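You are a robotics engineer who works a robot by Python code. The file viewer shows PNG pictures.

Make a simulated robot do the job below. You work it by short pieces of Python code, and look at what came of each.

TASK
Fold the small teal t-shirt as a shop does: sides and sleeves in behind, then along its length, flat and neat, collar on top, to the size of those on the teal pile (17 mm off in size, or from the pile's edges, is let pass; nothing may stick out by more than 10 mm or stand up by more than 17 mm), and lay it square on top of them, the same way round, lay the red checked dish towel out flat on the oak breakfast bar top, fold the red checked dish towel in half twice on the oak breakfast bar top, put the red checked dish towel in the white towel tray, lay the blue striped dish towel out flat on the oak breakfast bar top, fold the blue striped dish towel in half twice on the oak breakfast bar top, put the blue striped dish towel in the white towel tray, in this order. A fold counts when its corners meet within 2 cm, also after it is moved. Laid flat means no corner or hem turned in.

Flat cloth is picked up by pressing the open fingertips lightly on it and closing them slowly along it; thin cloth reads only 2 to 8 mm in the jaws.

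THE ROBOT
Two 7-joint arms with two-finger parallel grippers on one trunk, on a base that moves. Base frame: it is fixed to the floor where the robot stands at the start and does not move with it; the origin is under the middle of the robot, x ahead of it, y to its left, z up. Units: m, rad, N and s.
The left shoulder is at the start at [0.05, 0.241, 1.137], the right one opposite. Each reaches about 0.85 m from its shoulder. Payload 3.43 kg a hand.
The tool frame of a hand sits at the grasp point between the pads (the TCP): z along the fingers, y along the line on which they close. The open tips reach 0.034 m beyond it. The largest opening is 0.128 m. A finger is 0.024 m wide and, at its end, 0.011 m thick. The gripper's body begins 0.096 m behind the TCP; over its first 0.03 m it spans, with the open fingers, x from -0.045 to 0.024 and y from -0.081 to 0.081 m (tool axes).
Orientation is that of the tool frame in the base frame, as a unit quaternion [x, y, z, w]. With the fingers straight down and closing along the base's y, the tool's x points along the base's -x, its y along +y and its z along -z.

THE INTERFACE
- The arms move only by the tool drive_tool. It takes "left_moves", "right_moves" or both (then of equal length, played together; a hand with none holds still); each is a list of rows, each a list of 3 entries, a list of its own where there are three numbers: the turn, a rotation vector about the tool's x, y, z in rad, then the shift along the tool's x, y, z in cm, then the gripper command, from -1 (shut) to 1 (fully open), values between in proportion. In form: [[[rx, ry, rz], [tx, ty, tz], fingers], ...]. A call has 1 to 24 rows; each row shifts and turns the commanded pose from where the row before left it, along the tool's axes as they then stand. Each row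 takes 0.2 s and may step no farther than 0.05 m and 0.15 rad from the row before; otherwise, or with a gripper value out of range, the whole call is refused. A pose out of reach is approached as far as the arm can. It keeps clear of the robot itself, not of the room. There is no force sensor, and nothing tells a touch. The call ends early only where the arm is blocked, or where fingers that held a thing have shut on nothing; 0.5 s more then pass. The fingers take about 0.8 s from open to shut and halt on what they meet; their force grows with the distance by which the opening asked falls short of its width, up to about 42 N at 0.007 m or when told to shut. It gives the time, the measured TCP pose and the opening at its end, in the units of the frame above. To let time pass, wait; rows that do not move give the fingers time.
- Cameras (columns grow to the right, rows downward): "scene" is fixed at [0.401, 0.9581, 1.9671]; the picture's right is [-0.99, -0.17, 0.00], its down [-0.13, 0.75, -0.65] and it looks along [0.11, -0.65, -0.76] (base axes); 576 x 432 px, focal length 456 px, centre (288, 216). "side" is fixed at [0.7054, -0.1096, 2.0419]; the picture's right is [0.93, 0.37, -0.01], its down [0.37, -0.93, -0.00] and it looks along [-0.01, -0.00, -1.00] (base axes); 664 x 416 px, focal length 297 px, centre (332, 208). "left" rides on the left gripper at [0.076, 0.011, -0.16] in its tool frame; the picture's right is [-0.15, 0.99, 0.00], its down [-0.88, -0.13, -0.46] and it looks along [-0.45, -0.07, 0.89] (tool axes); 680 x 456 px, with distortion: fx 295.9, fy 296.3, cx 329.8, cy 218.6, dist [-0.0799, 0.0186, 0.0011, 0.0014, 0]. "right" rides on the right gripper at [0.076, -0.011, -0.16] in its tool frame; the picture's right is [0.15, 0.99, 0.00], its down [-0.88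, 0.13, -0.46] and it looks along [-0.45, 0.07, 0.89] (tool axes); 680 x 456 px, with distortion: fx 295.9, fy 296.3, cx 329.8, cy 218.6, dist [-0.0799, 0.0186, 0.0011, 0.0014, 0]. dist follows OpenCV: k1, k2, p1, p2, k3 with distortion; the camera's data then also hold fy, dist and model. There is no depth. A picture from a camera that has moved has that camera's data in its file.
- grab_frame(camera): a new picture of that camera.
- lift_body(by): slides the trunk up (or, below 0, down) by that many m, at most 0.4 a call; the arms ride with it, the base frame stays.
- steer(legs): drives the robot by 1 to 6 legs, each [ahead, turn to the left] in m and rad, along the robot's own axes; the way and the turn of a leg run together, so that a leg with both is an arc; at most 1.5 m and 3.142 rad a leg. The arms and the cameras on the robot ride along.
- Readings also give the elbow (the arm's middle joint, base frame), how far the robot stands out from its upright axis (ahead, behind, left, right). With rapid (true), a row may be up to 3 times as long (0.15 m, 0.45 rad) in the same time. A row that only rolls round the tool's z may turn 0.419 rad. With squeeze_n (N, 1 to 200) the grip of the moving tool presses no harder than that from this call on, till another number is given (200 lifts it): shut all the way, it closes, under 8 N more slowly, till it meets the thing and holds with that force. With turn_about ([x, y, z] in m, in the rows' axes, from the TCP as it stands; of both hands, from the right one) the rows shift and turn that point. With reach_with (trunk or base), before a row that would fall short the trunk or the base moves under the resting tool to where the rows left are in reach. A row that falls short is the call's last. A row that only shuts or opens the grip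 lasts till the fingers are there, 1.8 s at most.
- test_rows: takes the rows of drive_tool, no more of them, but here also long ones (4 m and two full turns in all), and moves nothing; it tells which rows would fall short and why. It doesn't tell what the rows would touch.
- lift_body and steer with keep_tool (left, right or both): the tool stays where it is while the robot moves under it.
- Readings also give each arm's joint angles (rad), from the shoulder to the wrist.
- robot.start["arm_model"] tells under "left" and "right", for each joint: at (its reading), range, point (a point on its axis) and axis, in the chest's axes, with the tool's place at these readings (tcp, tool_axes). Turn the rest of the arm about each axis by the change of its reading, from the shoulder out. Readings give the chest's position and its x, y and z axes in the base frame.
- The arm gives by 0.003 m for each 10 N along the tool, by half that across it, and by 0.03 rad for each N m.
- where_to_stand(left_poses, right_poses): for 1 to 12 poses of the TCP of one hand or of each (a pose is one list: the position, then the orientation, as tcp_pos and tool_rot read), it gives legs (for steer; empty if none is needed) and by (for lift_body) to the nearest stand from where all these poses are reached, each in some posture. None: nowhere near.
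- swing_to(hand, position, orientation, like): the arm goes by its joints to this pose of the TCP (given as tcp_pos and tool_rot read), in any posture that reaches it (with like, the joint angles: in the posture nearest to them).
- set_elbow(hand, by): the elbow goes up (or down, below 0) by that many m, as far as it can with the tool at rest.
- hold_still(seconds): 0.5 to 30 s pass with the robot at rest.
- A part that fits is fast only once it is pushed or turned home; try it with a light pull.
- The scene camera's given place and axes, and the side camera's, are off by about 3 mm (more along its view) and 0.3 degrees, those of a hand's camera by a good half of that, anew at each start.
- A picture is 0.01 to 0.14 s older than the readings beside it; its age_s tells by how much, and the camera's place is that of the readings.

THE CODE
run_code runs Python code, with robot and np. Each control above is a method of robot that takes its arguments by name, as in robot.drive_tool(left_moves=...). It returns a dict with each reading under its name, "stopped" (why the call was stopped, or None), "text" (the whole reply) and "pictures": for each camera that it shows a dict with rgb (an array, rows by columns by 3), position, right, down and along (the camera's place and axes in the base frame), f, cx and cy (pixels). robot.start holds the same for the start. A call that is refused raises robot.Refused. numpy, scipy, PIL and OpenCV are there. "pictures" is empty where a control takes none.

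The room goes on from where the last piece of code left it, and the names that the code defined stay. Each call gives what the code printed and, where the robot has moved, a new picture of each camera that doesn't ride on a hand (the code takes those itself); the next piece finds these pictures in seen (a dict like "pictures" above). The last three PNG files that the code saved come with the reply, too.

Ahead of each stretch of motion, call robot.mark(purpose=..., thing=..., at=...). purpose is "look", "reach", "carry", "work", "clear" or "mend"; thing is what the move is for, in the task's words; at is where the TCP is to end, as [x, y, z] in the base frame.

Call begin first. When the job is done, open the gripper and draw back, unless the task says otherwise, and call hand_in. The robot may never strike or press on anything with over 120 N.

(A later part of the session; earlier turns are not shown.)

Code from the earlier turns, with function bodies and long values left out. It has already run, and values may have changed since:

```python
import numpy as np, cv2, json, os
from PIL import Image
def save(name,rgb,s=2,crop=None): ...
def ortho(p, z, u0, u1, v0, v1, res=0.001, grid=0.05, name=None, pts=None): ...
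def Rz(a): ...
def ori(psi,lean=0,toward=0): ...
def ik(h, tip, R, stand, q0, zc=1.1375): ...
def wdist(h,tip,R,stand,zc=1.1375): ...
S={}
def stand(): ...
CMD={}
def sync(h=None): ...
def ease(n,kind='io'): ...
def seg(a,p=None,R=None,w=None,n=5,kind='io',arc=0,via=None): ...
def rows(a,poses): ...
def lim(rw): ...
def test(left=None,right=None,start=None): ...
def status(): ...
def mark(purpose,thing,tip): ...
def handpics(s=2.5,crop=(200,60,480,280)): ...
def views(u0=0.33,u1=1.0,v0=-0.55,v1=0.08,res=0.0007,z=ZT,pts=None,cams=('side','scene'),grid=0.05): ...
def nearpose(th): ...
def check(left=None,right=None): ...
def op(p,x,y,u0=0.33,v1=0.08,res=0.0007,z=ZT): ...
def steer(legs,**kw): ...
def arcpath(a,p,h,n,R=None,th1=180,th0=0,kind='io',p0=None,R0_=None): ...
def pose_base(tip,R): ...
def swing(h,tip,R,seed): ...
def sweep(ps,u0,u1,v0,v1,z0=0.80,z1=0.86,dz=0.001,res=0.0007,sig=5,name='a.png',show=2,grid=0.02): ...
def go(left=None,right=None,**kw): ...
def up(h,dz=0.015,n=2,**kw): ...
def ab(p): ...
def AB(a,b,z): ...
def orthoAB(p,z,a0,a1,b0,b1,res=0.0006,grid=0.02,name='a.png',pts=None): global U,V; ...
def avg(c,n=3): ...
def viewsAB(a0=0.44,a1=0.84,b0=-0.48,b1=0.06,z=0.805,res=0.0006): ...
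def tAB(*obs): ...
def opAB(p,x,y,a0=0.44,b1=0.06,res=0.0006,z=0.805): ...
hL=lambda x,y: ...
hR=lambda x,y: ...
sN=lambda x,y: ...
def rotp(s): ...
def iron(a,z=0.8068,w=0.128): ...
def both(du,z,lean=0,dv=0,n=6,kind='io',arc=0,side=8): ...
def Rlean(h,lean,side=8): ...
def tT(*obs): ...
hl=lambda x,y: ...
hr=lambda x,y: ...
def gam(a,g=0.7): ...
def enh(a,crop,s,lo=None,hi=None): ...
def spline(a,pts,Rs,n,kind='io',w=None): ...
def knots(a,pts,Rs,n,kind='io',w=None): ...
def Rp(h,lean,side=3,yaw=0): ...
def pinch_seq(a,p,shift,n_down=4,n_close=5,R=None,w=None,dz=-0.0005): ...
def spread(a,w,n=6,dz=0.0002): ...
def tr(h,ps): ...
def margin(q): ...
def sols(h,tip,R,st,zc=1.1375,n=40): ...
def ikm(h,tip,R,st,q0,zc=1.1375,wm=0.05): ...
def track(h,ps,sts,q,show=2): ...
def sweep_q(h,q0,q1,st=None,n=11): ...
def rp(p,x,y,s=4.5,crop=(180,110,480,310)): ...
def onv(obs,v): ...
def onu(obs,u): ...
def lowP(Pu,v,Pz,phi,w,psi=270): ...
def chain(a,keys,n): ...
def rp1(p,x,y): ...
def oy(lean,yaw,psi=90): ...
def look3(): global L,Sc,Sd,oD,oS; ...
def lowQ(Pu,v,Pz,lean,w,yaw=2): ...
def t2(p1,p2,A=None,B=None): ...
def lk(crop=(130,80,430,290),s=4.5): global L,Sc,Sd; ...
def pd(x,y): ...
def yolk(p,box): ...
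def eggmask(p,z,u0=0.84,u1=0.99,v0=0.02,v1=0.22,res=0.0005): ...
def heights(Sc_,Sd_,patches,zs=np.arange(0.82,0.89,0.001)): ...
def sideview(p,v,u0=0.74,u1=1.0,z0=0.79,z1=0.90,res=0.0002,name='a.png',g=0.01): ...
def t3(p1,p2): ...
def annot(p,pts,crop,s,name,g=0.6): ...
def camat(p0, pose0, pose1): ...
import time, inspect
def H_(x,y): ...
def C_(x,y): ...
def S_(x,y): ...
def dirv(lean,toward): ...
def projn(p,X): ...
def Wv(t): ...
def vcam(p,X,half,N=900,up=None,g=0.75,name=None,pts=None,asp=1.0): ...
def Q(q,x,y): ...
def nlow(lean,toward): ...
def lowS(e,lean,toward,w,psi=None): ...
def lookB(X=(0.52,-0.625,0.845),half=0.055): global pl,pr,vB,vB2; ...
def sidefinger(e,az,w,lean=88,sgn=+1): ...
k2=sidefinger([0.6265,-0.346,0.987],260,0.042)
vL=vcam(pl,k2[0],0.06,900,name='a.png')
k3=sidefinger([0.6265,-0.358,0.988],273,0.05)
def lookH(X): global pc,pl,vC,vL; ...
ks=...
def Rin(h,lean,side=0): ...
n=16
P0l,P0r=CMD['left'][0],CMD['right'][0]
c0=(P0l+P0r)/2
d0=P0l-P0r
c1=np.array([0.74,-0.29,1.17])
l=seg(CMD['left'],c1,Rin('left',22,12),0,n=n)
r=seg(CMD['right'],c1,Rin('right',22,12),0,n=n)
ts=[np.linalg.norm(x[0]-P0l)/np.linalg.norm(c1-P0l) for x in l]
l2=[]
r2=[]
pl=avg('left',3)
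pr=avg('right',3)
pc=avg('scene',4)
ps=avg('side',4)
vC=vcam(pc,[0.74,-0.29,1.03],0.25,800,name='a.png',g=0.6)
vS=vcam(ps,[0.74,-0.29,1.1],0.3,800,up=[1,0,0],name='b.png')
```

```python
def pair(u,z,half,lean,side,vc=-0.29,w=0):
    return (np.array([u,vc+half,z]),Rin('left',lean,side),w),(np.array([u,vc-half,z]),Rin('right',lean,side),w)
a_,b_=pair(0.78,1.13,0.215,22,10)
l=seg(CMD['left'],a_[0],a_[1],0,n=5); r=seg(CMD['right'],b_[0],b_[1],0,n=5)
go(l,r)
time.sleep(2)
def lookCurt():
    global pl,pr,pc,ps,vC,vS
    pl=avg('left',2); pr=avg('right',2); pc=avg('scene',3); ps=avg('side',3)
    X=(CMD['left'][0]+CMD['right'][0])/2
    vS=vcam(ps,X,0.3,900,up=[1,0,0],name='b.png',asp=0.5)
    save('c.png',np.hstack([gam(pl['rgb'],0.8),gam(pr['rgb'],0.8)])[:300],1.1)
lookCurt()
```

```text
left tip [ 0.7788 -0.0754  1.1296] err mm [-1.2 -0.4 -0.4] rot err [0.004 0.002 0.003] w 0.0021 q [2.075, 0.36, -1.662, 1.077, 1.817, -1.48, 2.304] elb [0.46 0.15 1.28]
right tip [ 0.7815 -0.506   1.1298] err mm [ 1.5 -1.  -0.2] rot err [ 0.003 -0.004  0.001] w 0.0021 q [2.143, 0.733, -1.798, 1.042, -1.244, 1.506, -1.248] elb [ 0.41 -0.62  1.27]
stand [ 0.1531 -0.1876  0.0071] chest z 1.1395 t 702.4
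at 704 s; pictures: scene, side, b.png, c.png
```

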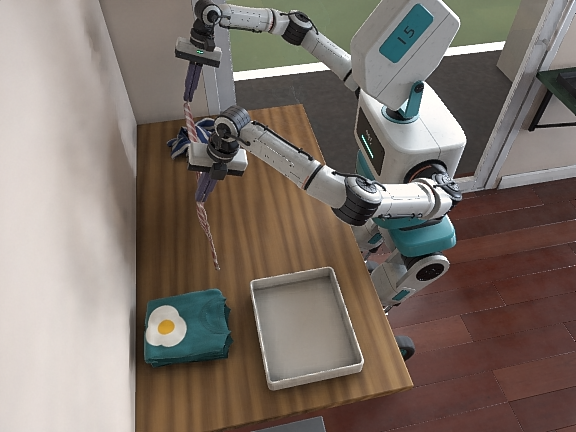

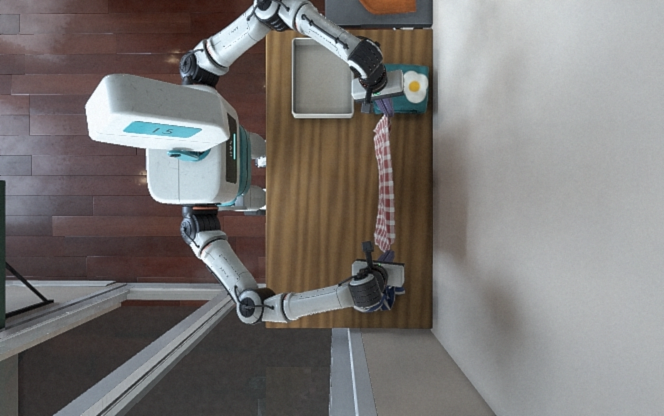

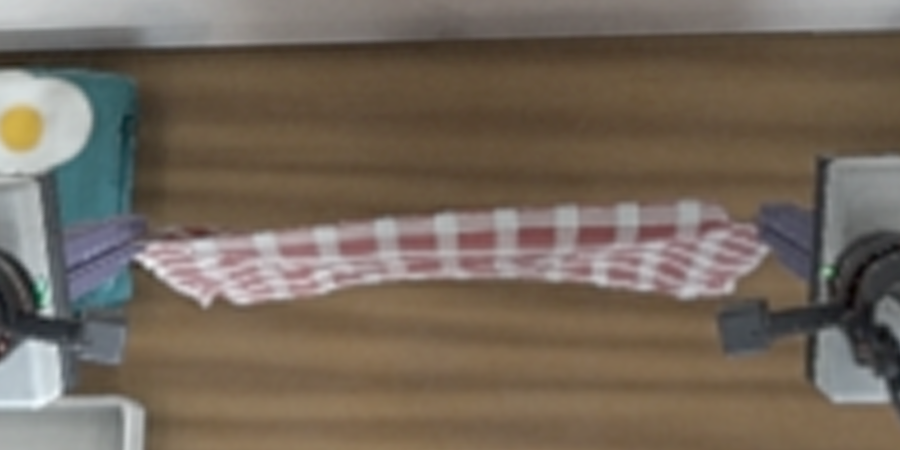

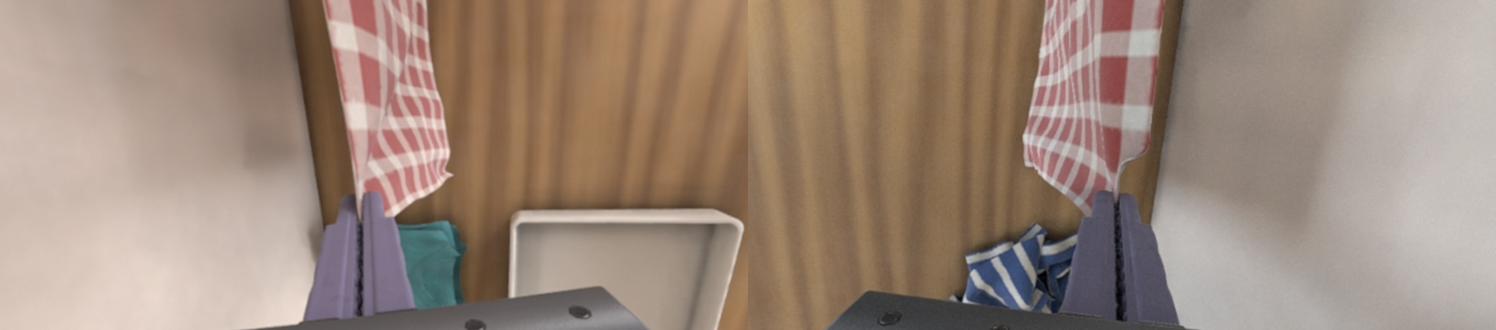

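```python
a_,b_=pair(0.785,1.12,0.218,24,20)
l=seg(CMD['left'],a_[0],a_[1],0,n=4); r=seg(CMD['right'],b_[0],b_[1],0,n=4)
go(l,r)
time.sleep(1)
lookCurt()
for u_,ln_,sd_ in [(0.475,30,20),(0.475,25,20),(0.475,20,20),(0.46,25,25),(0.46,30,30),(0.475,35,30)]:
    a_,b_=pair(u_,0.815,0.216,ln_,sd_)
    print(u_,ln_,sd_,check(seg(CMD['left'],a_[0],a_[1],0,n=12),seg(CMD['right'],b_[0],b_[1],0,n=12))[:300])
```

```text
left tip [ 0.7842 -0.0728  1.1192] err mm [-0.8 -0.8 -0.8] rot err [0.002 0.005 0.002] w 0.0021 q [2.005, 0.489, -1.6, 1.171, 1.85, -1.361, 2.288] elb [0.45 0.18 1.26]
right tip [ 0.7859 -0.5084  1.1199] err mm [ 0.9 -0.4 -0.1] rot err [ 0.    -0.003  0.001] w 0.0021 q [2.077, 0.813, -1.737, 1.03, -1.154, 1.447, -1.316] elb [ 0.4  -0.64  1.25]
stand [ 0.1531 -0.1876  0.0071] chest z 1.1395 t 705.3
0.475 30 20 left hand would fall short: row 9, 10, 11, 12 (row 9: joint 4, 7 at its end (1 is at the shoulder); short by 0.006 m and 0.0 rad; the last pose is in reach with the trunk moved by -0.3 m; with reach_with the robot looks for a place from which the rows are in reach)
0.475 25 20 left hand would fall short: row 10, 11, 12 (row 10: joint 4, 7 at its end (1 is at the shoulder); short by 0.017 m and 0.0 rad; the last pose is in reach with the trunk moved by -0.25 m; with reach_with the robot looks for a place from which the rows are in reach)
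0.475 20 20 left hand would fall short: row 11, 12 (row 11: joint 4, 7 at its end (1 is at the shoulder); short by 0.017 m and 0.0 rad; the last pose is in reach with the trunk moved by 0.05 m; with reach_with the robot looks for a place from which the rows are in reach)
0.46 25 25 left hand would fall short: row 10, 11, 12 (row 10: joint 4, 7 at its end (1 is at the shoulder); short by 0.036 m and 0.0 rad; the last pose is in reach with the trunk moved by -0.3 m; with reach_with the robot looks for a place from which the rows are in reach)
0.46 30 30 left hand would fall short: row 9, 10, 11, 12 (row 9: joint 4, 7 at its end (1 is at the shoulder); short by 0.018 m and 0.0 rad; the last pose is in reach with the trunk moved by -0.3 m; with reach_with the robot looks for a place from which the rows are in reach)
0.475 35 30 left hand would fall short: row 9, 10, 11, 12 (row 9: joint 4, 7 at its end (1 is at the shoulder); short by 0.021 m and 0.017 rad; no clear posture reaches the last pose from here; it does with the base -0.1 m ahead and 0.0 to the left; it does with the tool turned by [-0.192, -0.489, -0.035] rad a
at 706 s; pictures: scene, side, b.png, c.png
```

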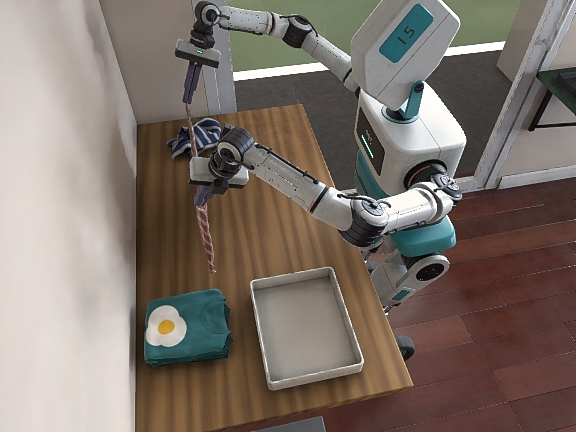

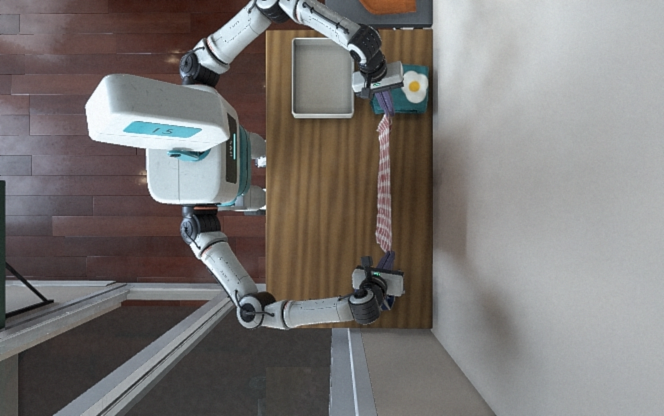

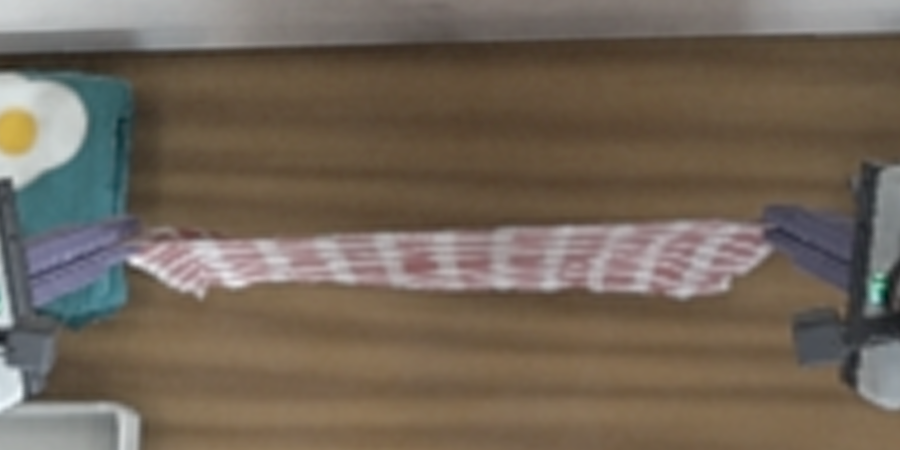

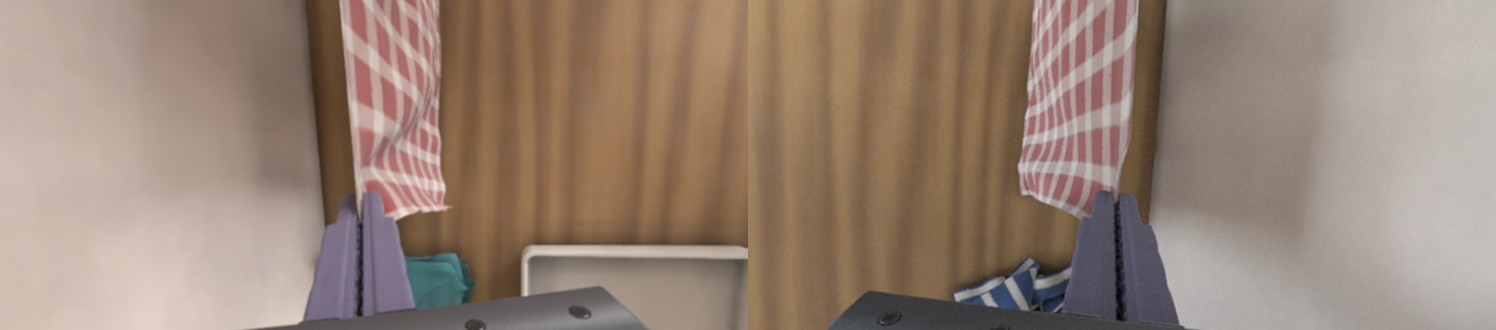

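```python
ql=np.array(S['left_joint angles']);qr=np.array(S['right_joint angles'])
for zc in (1.1375,1.225):
  for u_,ln_,sl,sr in [(0.46,25,0,15),(0.46,30,5,20),(0.46,20,10,15),(0.47,30,0,20),(0.76,0,0,0),(0.77,0,0,0),(0.78,5,0,0)]:
    o=[]
    for h,q0,sd_,vv in (('left',ql,sl,-0.073),('right',qr,sr,-0.507)):
        tp=np.array([u_,vv,0.81 if u_<0.6 else 0.80])
        q,e_,el=ik(h,tp,Rin(h,ln_,sd_),stand(),q0,zc)
        o.append((q.round(2),round(float(e_),3),round(float(wdist(h,tp,Rin(h,ln_,sd_),stand(),zc)),3)))
    print(zc,u_,ln_,*o)
```

```text
1.1375 0.46 25 (array([ 0.65,  0.56, -1.19,  2.49,  0.51, -1.99,  2.98]), 0.022, 0.209) (array([ 1.75,  2.  , -2.14,  2.49, -1.93,  0.9 , -1.03]), 0.005, 0.222)
1.1375 0.46 30 (array([ 0.6 ,  0.53, -1.22,  2.49,  0.35, -1.99,  2.98]), 0.031, 0.189) (array([ 1.76,  2.13, -2.2 ,  2.49, -1.9 ,  0.79, -1.18]), 0.002, 0.229)
1.1375 0.46 20 (array([ 0.66,  0.66, -1.05,  2.49,  0.75, -1.85,  2.98]), 0.016, 0.202) (array([ 1.76,  1.93, -2.11,  2.49, -1.88,  0.99, -0.97]), 0.0, 0.234)
1.1375 0.47 30 (array([ 0.63,  0.54, -1.26,  2.49,  0.33, -1.99,  2.98]), 0.024, 0.207) (array([ 1.78,  2.09, -2.21,  2.49, -1.93,  0.79, -1.13]), 0.0, 0.235)
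1.1375 0.76 0 (array([ 1.55,  0.15, -1.83,  0.81,  1.75, -1.37,  2.2 ]), 0.0, 0.577) (array([ 1.62,  0.57, -1.97,  0.92, -1.31,  1.31, -1.26]), 0.0, 0.565)
1.1375 0.77 0 (array([ 1.54,  0.11, -1.82,  0.7 ,  1.75, -1.38,  2.14]), 0.0, 0.586) (array([ 1.6 ,  0.53, -1.95,  0.83, -1.3 ,  1.32, -1.3 ]), 0.0, 0.575)
1.1375 0.78 5 (array([ 1.56,  0.17, -1.85,  0.84,  1.7 , -1.29,  2.23]), 0.0, 0.573) (array([ 1.62,  0.58, -1.97,  0.94, -1.34,  1.22, -1.24]), 0.0, 0.561)
1.225 0.46 25 (array([ 0.46,  0.62, -1.34,  2.41,  0.16, -1.79,  2.98]), 0.0, 0.257) (array([ 1.78,  1.84, -2.55,  2.36, -2.37,  0.62, -0.75]), 0.0, 0.269)
1.225 0.46 30 (array([ 0.36,  0.71, -1.34,  2.45,  0.  , -1.65,  2.98]), 0.0, 0.244) (array([ 1.73,  1.91, -2.55,  2.32, -2.33,  0.45, -0.88]), 0.0, 0.28)
1.225 0.46 20 (array([ 0.49,  0.8 , -1.27,  2.43,  0.39, -1.51,  2.98]), 0.0, 0.249) (array([ 1.72,  1.76, -2.43,  2.33, -2.2 ,  0.67, -0.79]), 0.0, 0.277)
1.225 0.47 30 (array([ 0.43,  0.63, -1.38,  2.4 ,  0.02, -1.76,  2.98]), 0.0, 0.258) (array([ 1.74,  1.87, -2.55,  2.3 , -2.33,  0.45, -0.83]), 0.0, 0.285)
1.225 0.76 0 (array([ 1.38,  0.07, -1.85,  0.62,  1.7 , -1.25,  2.12]), 0.0, 0.593) (array([ 1.44,  0.49, -1.96,  0.76, -1.31,  1.18, -1.33]), 0.0, 0.582)
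1.225 0.77 0 (array([ 1.36,  0.  , -1.83,  0.46,  1.71, -1.27,  2.03]), 0.0, 0.603) (array([ 1.42,  0.44, -1.94,  0.64, -1.3 ,  1.2 , -1.38]), 0.0, 0.591)
1.225 0.78 5 (array([ 1.39,  0.08, -1.87,  0.66,  1.66, -1.17,  2.16]), 0.0, 0.59) (array([ 1.44,  0.5 , -1.97,  0.79, -1.34,  1.09, -1.3 ]), 0.0, 0.579)
at 706 s; pictures: none, as the robot has not moved
```

```python
mark('work','red checked dish towel, lay flat',[0.45,-0.29,0.815])
ks=[pair(0.815,1.112,0.2175,24,19),pair(0.76,1.07,0.2175,24,19),pair(0.665,0.985,0.2175,26,18)]
l=knots(CMD['left'],[k[0][0] for k in ks],[k[0][1] for k in ks],13)
r=knots(CMD['right'],[k[1][0] for k in ks],[k[1][1] for k in ks],13)
print(check(l,r))
go(l,r)
steer([[-0.095,0]])
sync(); status()
ps=avg('side',3); pl=avg('left',2); pr=avg('right',2)
ortho(ps,0.802,0.35,0.95,-0.65,0.05,res=0.0008,name='a.png')
save('c.png',np.hstack([gam(pl['rgb'],0.8),gam(pr['rgb'],0.8)])[:330],1.1)
```

```text
every row is in reach
left tip [ 0.6639 -0.0721  0.9851] err mm [-1.1  0.4  0.1] rot err [-0.003  0.005  0.002] w 0.0021 q [1.955, 0.817, -1.772, 1.991, 1.545, -1.098, 2.789] elb [0.41 0.27 1.22]
right tip [ 0.6658 -0.5078  0.9846] err mm [ 0.8 -0.3 -0.4] rot err [0.001 0.003 0.001] w 0.0021 q [2.018, 1.328, -1.836, 1.88, -1.396, 1.171, -1.021] elb [ 0.29 -0.72  1.18]
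stand [ 0.1531 -0.1876  0.0071] chest z 1.1407 t 709.5
left tip [ 0.5696 -0.0739  0.9853] err mm [0. 0. 0.] rot err [0. 0. 0.] w 0.0021 q [1.955, 0.815, -1.77, 1.991, 1.545, -1.1, 2.789] elb [0.31 0.27 1.22]
right tip [ 0.5712 -0.5091  0.9852] err mm [0. 0. 0.] rot err [0. 0. 0.] w 0.0021 q [2.018, 1.326, -1.836, 1.876, -1.393, 1.173, -1.023] elb [ 0.2  -0.72  1.18]
stand [ 0.0547 -0.1903  0.0071] chest z 1.1406 t 711.2
at 712 s; pictures: scene, side, a.png, c.png
```

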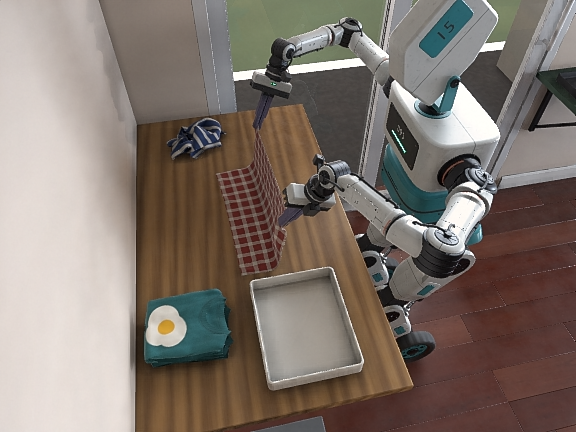

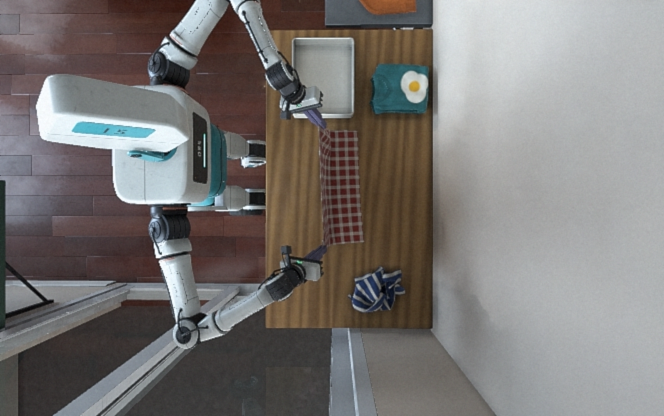

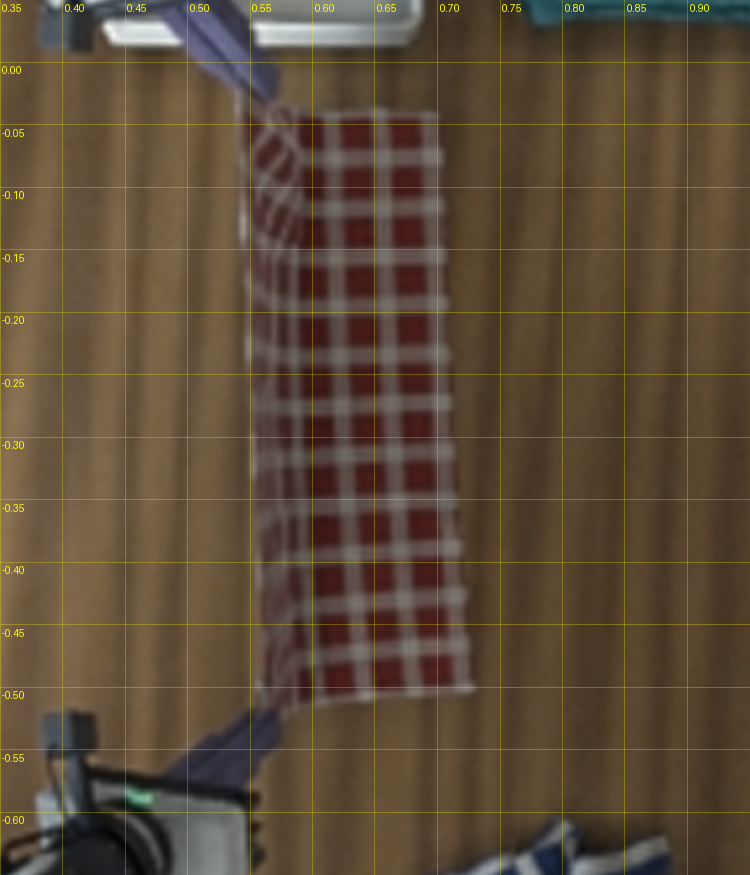

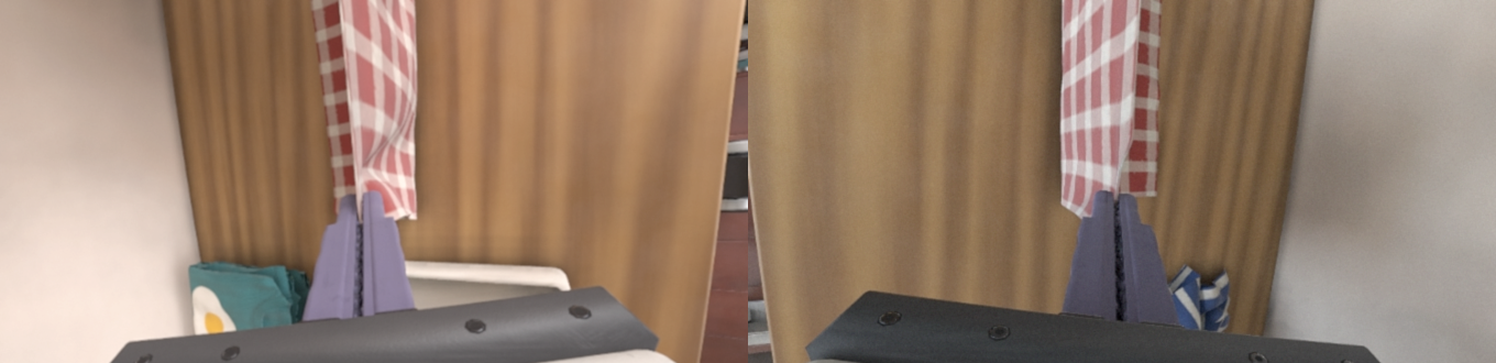

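```python
def pair2(u,z,half,lean,sl,sr,vc=-0.29,w=0,du=0):
    return (np.array([u-du,vc+half,z]),Rin('left',lean,sl),w),(np.array([u+du,vc-half,z]),Rin('right',lean,sr),w)
for ue,ln_ in [(0.425,30),(0.425,26),(0.43,24),(0.435,22)]:
    ks=[pair2(0.505,0.915,0.218,ln_,12,18,du=0.003),pair2(ue+0.03,0.85,0.2185,ln_,9,18,du=0.004),pair2(ue,0.812,0.2185,ln_,8,17,du=0.004)]
    l=knots(CMD['left'],[k[0][0] for k in ks],[k[0][1] for k in ks],12)
    r=knots(CMD['right'],[k[1][0] for k in ks],[k[1][1] for k in ks],12)
    t=check(l,r); print(ue,ln_,t[:200])
    if 'every row' in t: break
go(l,r)
def lookT(u0=0.35,u1=0.85,v0=-0.6,v1=0.02,res=0.0007):
    global ps,pl,pr,pc
    ps=avg('side',5); pl=avg('left',3); pr=avg('right',3); pc=avg('scene',4)
    ortho(ps,0.802,u0,u1,v0,v1,res=res,name='a.png')
    vcam(pc,[(u0+u1)/2,(v0+v1)/2,0.8],0.27,900,name='b.png',asp=0.9)
    save('c.png',np.hstack([gam(pl['rgb'],0.8),gam(pr['rgb'],0.8)])[:330],1.15)
lookT()
```

```text
0.425 30 every row is in reach
left tip [ 0.4216 -0.0714  0.8115] err mm [ 0.6  0.1 -0.5] rot err [ 0.003 -0.001 -0.003] w 0.0019 q [0.702, 0.738, -1.199, 2.51, 0.459, -1.712, 2.991] elb [0.26 0.25 0.96]
right tip [ 0.4288 -0.5081  0.8119] err mm [-0.2  0.4 -0.1] rot err [-0.     0.007  0.005] w 0.0021 q [1.724, 1.796, -2.14, 2.379, -2.025, 0.747, -0.867] elb [ 0.06 -0.74  1.12]
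stand [ 0.0543 -0.1904  0.0071] chest z 1.1408 t 715.6
at 716 s; pictures: scene, side, a.png, b.png, c.png
```

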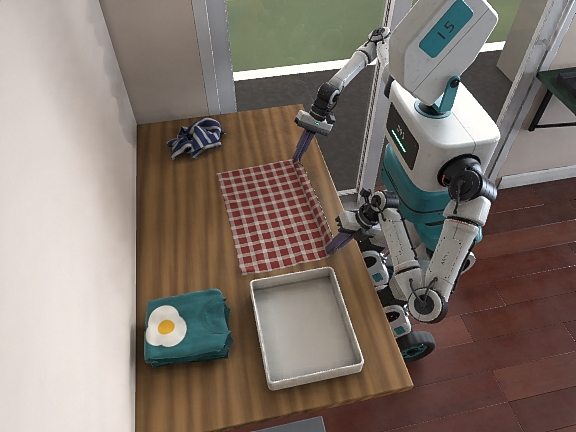

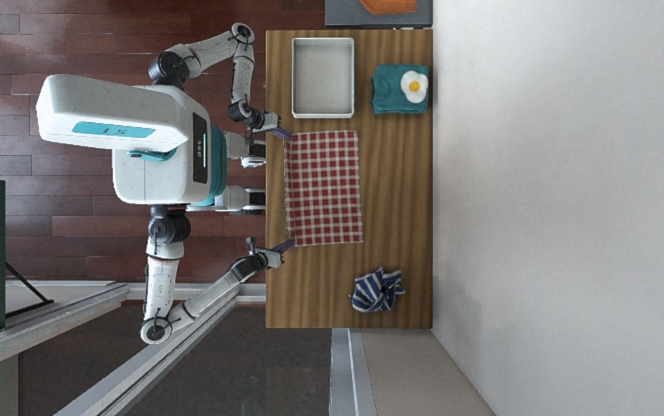

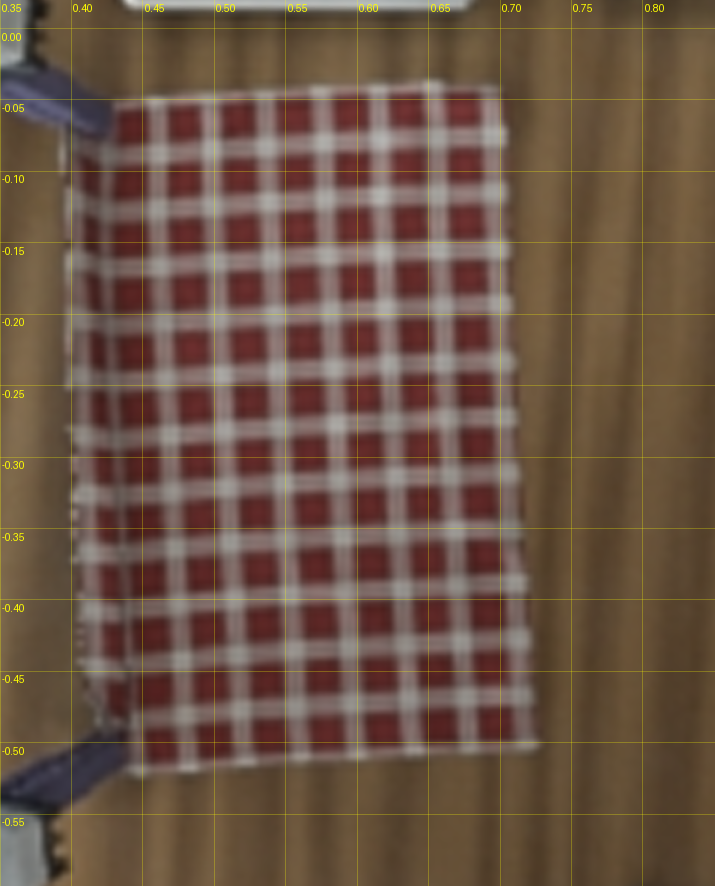

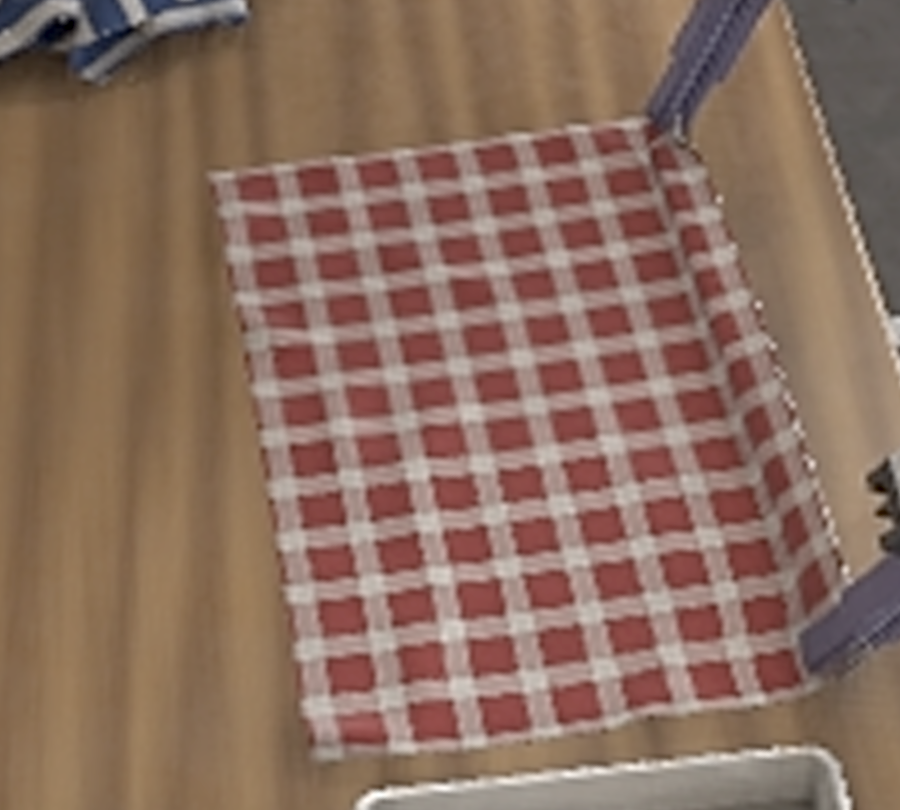

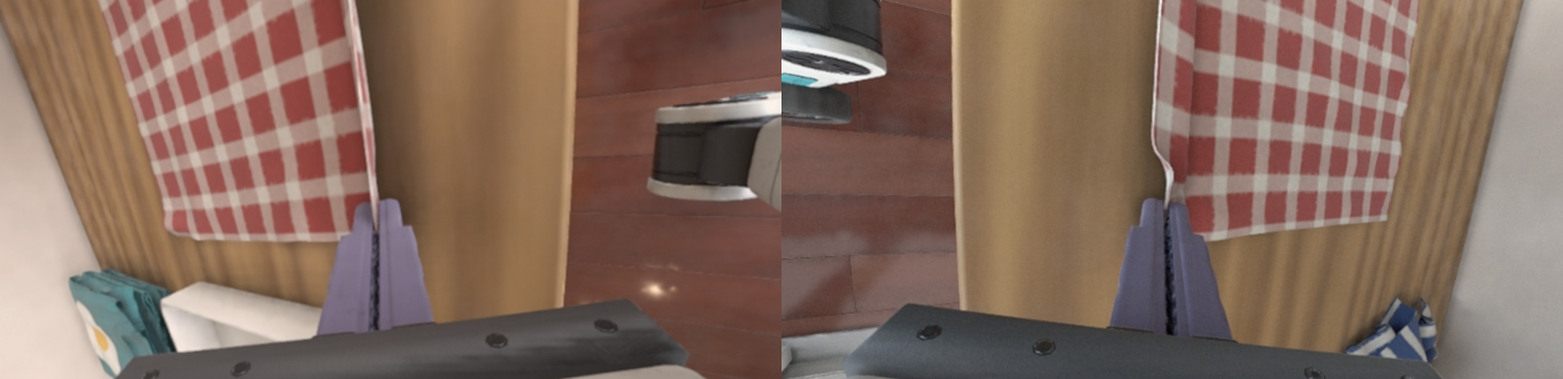

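```python
steer([[-0.03,0]])
sync()
mark('clear','red checked dish towel',CMD['left'][0]+[-0.01,0,0.06])
out={}
for h,sd_ in (('left',8),('right',17)):
    p0=CMD[h][0]
    pts=[p0+[0.001,0,0.007],p0+[-0.002,0,0.016],p0+[-0.012,0,0.035],p0+[-0.02,0,0.07]]
    Rs=[Rin(h,29,sd_),Rin(h,26,sd_*0.9),Rin(h,18,sd_*0.6),Rin(h,3,0)]
    out[h]=knots(CMD[h],pts,Rs,10,w=[0.016,0.03,0.032,0.032])
print(check(out['left'],out['right']))
go(out['left'],out['right'])
lookT(0.32,0.80)
```

```text
left hand would fall short: row 9, 10 (row 9: joint 6, 7 at its end (1 is at the shoulder); short by 0.008 m and 0.052 rad; another posture of the arm reaches the last pose; with reach_with the robot looks for a place from which the rows are in reach)
Traceback (most recent call last):
  File "code269", line 11, in <module>
    go(out['left'],out['right'])
    ~~^^^^^^^^^^^^^^^^^^^^^^^^^^
  File "code45", line 14, in go
    return _go(out.get('left'),out.get('right'),**kw)
  File "code16", line 14, in go
    if 'every row is in reach' not in t: raise RuntimeError('not run: '+t)
                                         ^^^^^^^^^^^^^^^^^^^^^^^^^^^^^^^^^
RuntimeError: not run: left hand would fall short: row 9, 10 (row 9: joint 6, 7 at its end (1 is at the shoulder); short by 0.008 m and 0.052 rad; another posture of the arm reaches the last pose; with reach_with the robot looks for a place from which the rows are in reach)
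at 717 s; pictures: scene, side
```

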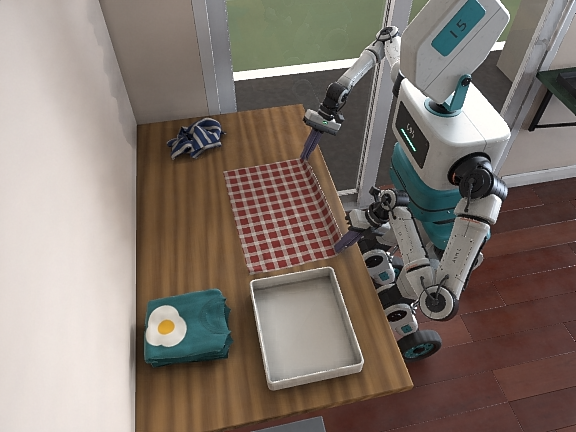

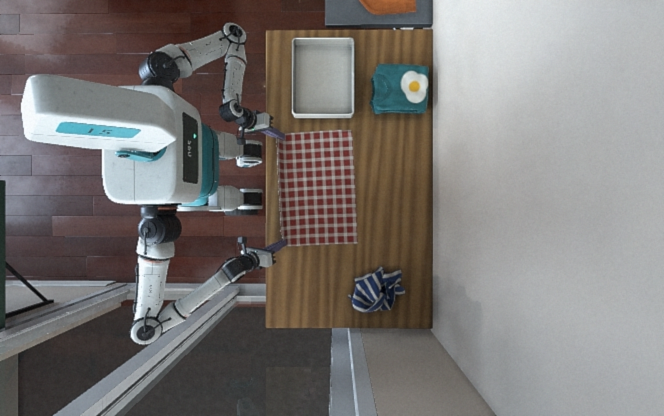

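```python
ql=np.array(S['left_joint angles']);print(ql,stand())
for tp in ([0.375,-0.062,0.80],[0.375,-0.062,0.88]):
  for ps_ in (90,80,70):
    for seed in (ql,np.array([1.9,0.9,-1.8,2.2,1.6,-1.5,2.7])):
        q,e_,el=ik('left',np.array(tp),ori(ps_,0,0),stand(),seed)
        print(tp,ps_,q.round(2),round(float(e_),4),el.round(2))
```

```text
[ 0.703  0.742 -1.196  2.51   0.463 -1.712  2.99 ] [ 0.0267 -0.1883  0.0081]
[0.375, -0.062, 0.8] 90 [ 0.84  0.55 -1.01  2.14  1.09 -1.97  2.87] 0.0 [0.28 0.2  0.96]
[0.375, -0.062, 0.8] 90 [ 1.14  0.66 -1.34  2.14  1.26 -1.71  2.98] 0.0 [0.31 0.23 1.03]
[0.375, -0.062, 0.8] 80 [ 0.86  0.57 -1.04  2.14  1.1  -1.95  2.71] 0.0 [0.29 0.21 0.97]
[0.375, -0.062, 0.8] 80 [ 1.63  0.64 -1.88  2.14  1.47 -1.32  2.89] 0.0 [0.33 0.23 1.15]
[0.375, -0.062, 0.8] 70 [ 0.88  0.58 -1.06  2.14  1.12 -1.93  2.54] 0.0 [0.29 0.21 0.97]
[0.375, -0.062, 0.8] 70 [ 1.64  0.64 -1.88  2.14  1.47 -1.31  2.72] 0.0 [0.33 0.23 1.15]
[0.375, -0.062, 0.88] 90 [ 1.11  0.58 -1.03  2.16  1.39 -1.99  2.98] 0.0028 [0.32 0.21 1.03]
[0.375, -0.062, 0.88] 90 [ 2.09  0.57 -2.09  2.16  1.84 -1.17  2.98] 0.0 [0.31 0.21 1.26]
[0.375, -0.062, 0.88] 80 [ 1.13  0.58 -1.05  2.16  1.4  -1.99  2.84] 0.0 [0.32 0.21 1.03]
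[0.375, -0.062, 0.88] 80 [ 1.8   0.67 -1.77  2.16  1.69 -1.42  2.86] 0.0 [0.32 0.23 1.19]
[0.375, -0.062, 0.88] 70 [ 1.13  0.58 -1.05  2.16  1.4  -1.99  2.67] 0.0 [0.32 0.21 1.03]
[0.375, -0.062, 0.88] 70 [ 1.8   0.67 -1.77  2.16  1.69 -1.43  2.69] 0.0 [0.32 0.23 1.19]
at 717 s; pictures: none, as the robot has not moved
```

```python
out={}
for h,sd_,yw in (('left',8,-11),('right',17,0)):
    p0=CMD[h][0]
    pts=[p0+[0.001,0,0.007],p0+[-0.002,0,0.016],p0+[-0.010,0,0.034],p0+[-0.016,0,0.06]]
    Rs=[Rin(h,29,sd_),Rz(np.radians(yw*0.2))@Rin(h,26,sd_*0.9),Rz(np.radians(yw*0.6))@Rin(h,18,sd_*0.6),Rz(np.radians(yw))@Rin(h,3,0)]
    out[h]=knots(CMD[h],pts,Rs,10,w=[0.016,0.03,0.032,0.032])
print(check(out['left'],out['right']))
go(out['left'],out['right'])
lookT(0.32,0.80)
```

```text
every row is in reach
left tip [ 0.3766 -0.0715  0.8707] err mm [ 0.1 -0.5 -1.2] rot err [-0.001 -0.003 -0.004] w 0.0329 q [1.086, 0.562, -1.063, 2.201, 1.3, -1.97, 2.834] elb [0.32 0.21 1.02]
right tip [ 0.3834 -0.5082  0.8709] err mm [-0.2 -0.  -1. ] rot err [-0.001 -0.004 -0.001] w 0.0331 q [1.862, 1.353, -1.89, 2.241, -1.587, 1.47, -0.682] elb [ 0.16 -0.73  1.16]
stand [ 0.0267 -0.1883  0.0081] chest z 1.1409 t 720.1
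at 720 s; pictures: scene, side, a.png, b.png, c.png
```

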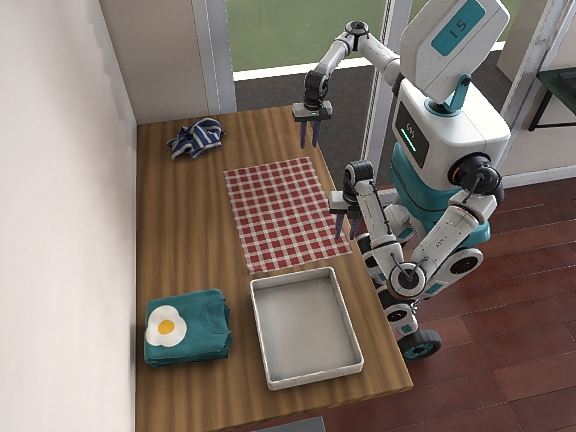

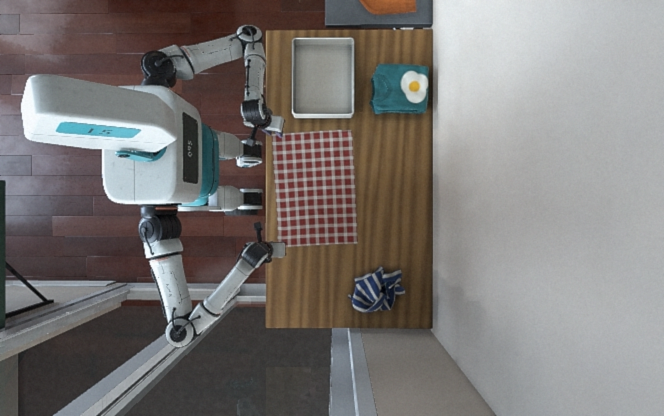

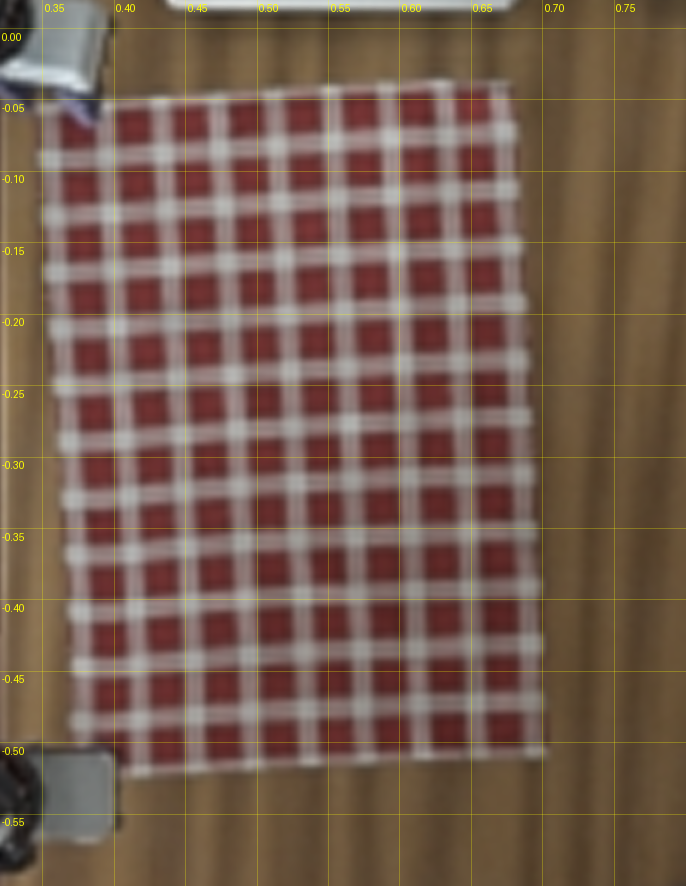

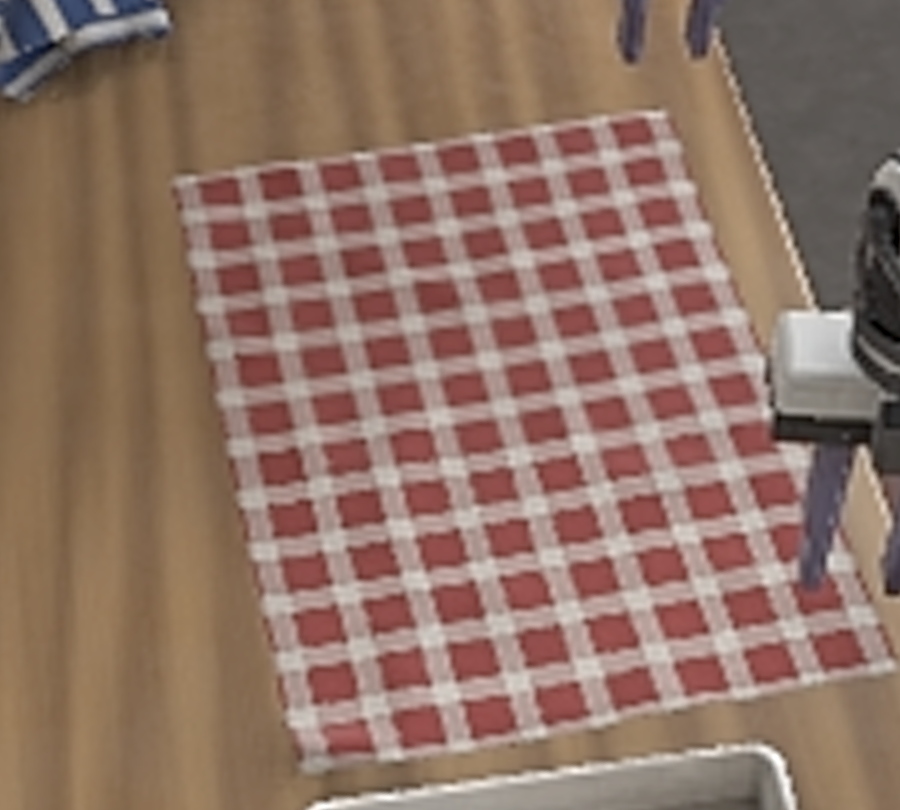

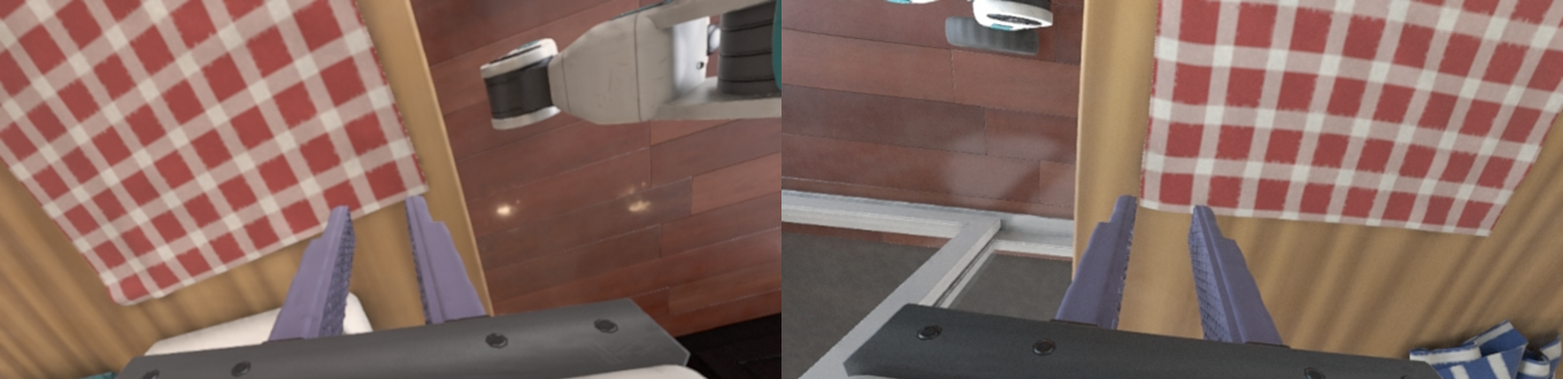

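```python
pl=avg('left',8); pr=avg('right',8); pc=avg('scene',10); ps=avg('side',10)
def tile(items,name,N=420,cols=3):
    ims=[]
    for p,X,half,up in items:
        q=vcam(p,X,half,N,up=up); ims.append(np.ascontiguousarray(gam(q['rgb'],0.75)).astype(np.uint8))
    while len(ims)%cols: ims.append(np.zeros_like(ims[0]))
    Image.fromarray(np.vstack([np.hstack(ims[i:i+cols]) for i in range(0,len(ims),cols)])).save(name)
tile([(pl,[0.66,-0.05,0.802],0.05,None),(pc,[0.66,-0.05,0.802],0.05,None),(ps,[0.66,-0.05,0.802],0.05,[1,0,0]),
      (pr,[0.69,-0.50,0.802],0.05,None),(pc,[0.69,-0.50,0.802],0.05,None),(pc,[0.38,-0.51,0.802],0.05,None)],'a.png')
ortho(pl,0.802,0.31,0.43,-0.13,-0.02,res=0.0002,grid=0.01,name='b.png')
ortho(pr,0.802,0.33,0.45,-0.56,-0.45,res=0.0002,grid=0.01,name='c.png')
```

```text
at 720 s; pictures: a.png, b.png, c.png
```

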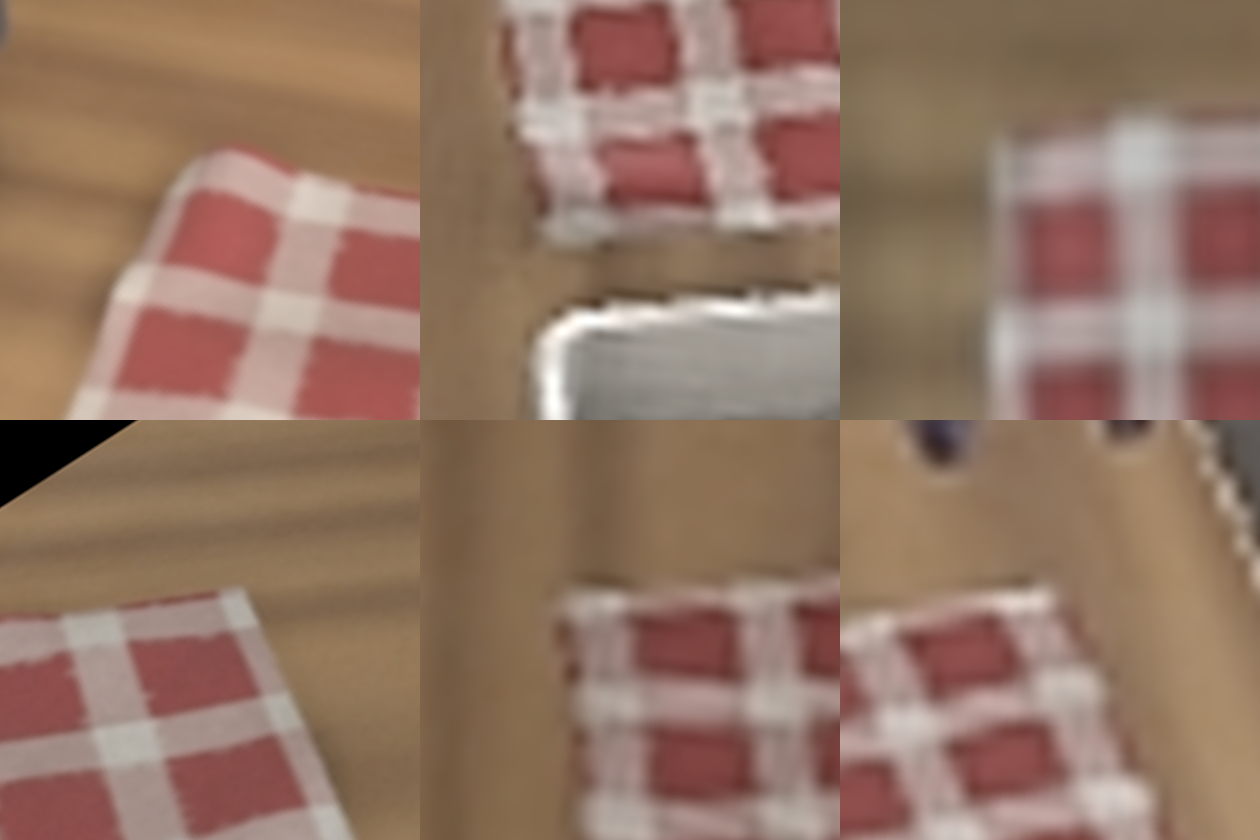

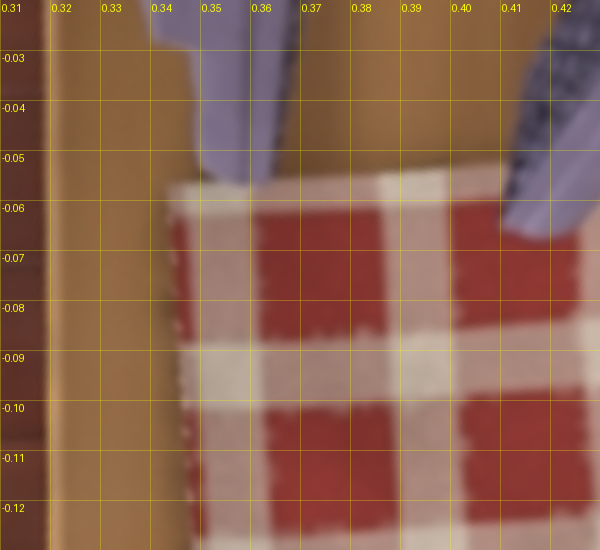

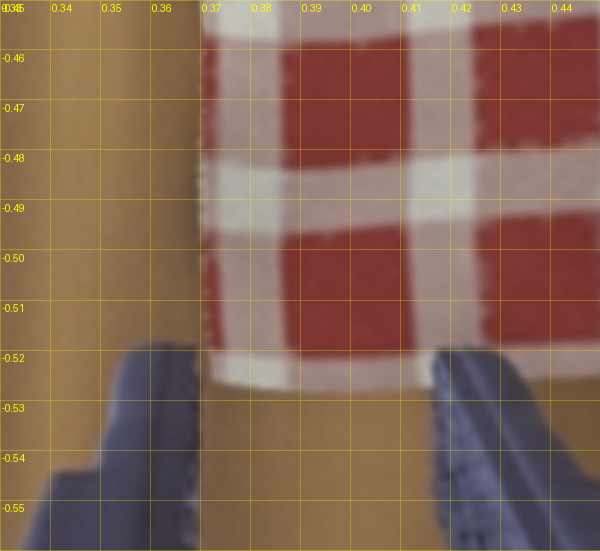

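```python
X=[0.665,-0.045,0.804]
q1=vcam(pl,X,0.03,700,name='a.png'); q2=vcam(pc,X,0.03,700,name='b.png'); 
ortho(ps,0.802,0.60,0.72,-0.12,0.0,res=0.0002,grid=0.01,name='c.png')
```

```text
at 720 s; pictures: a.png, b.png, c.png
```

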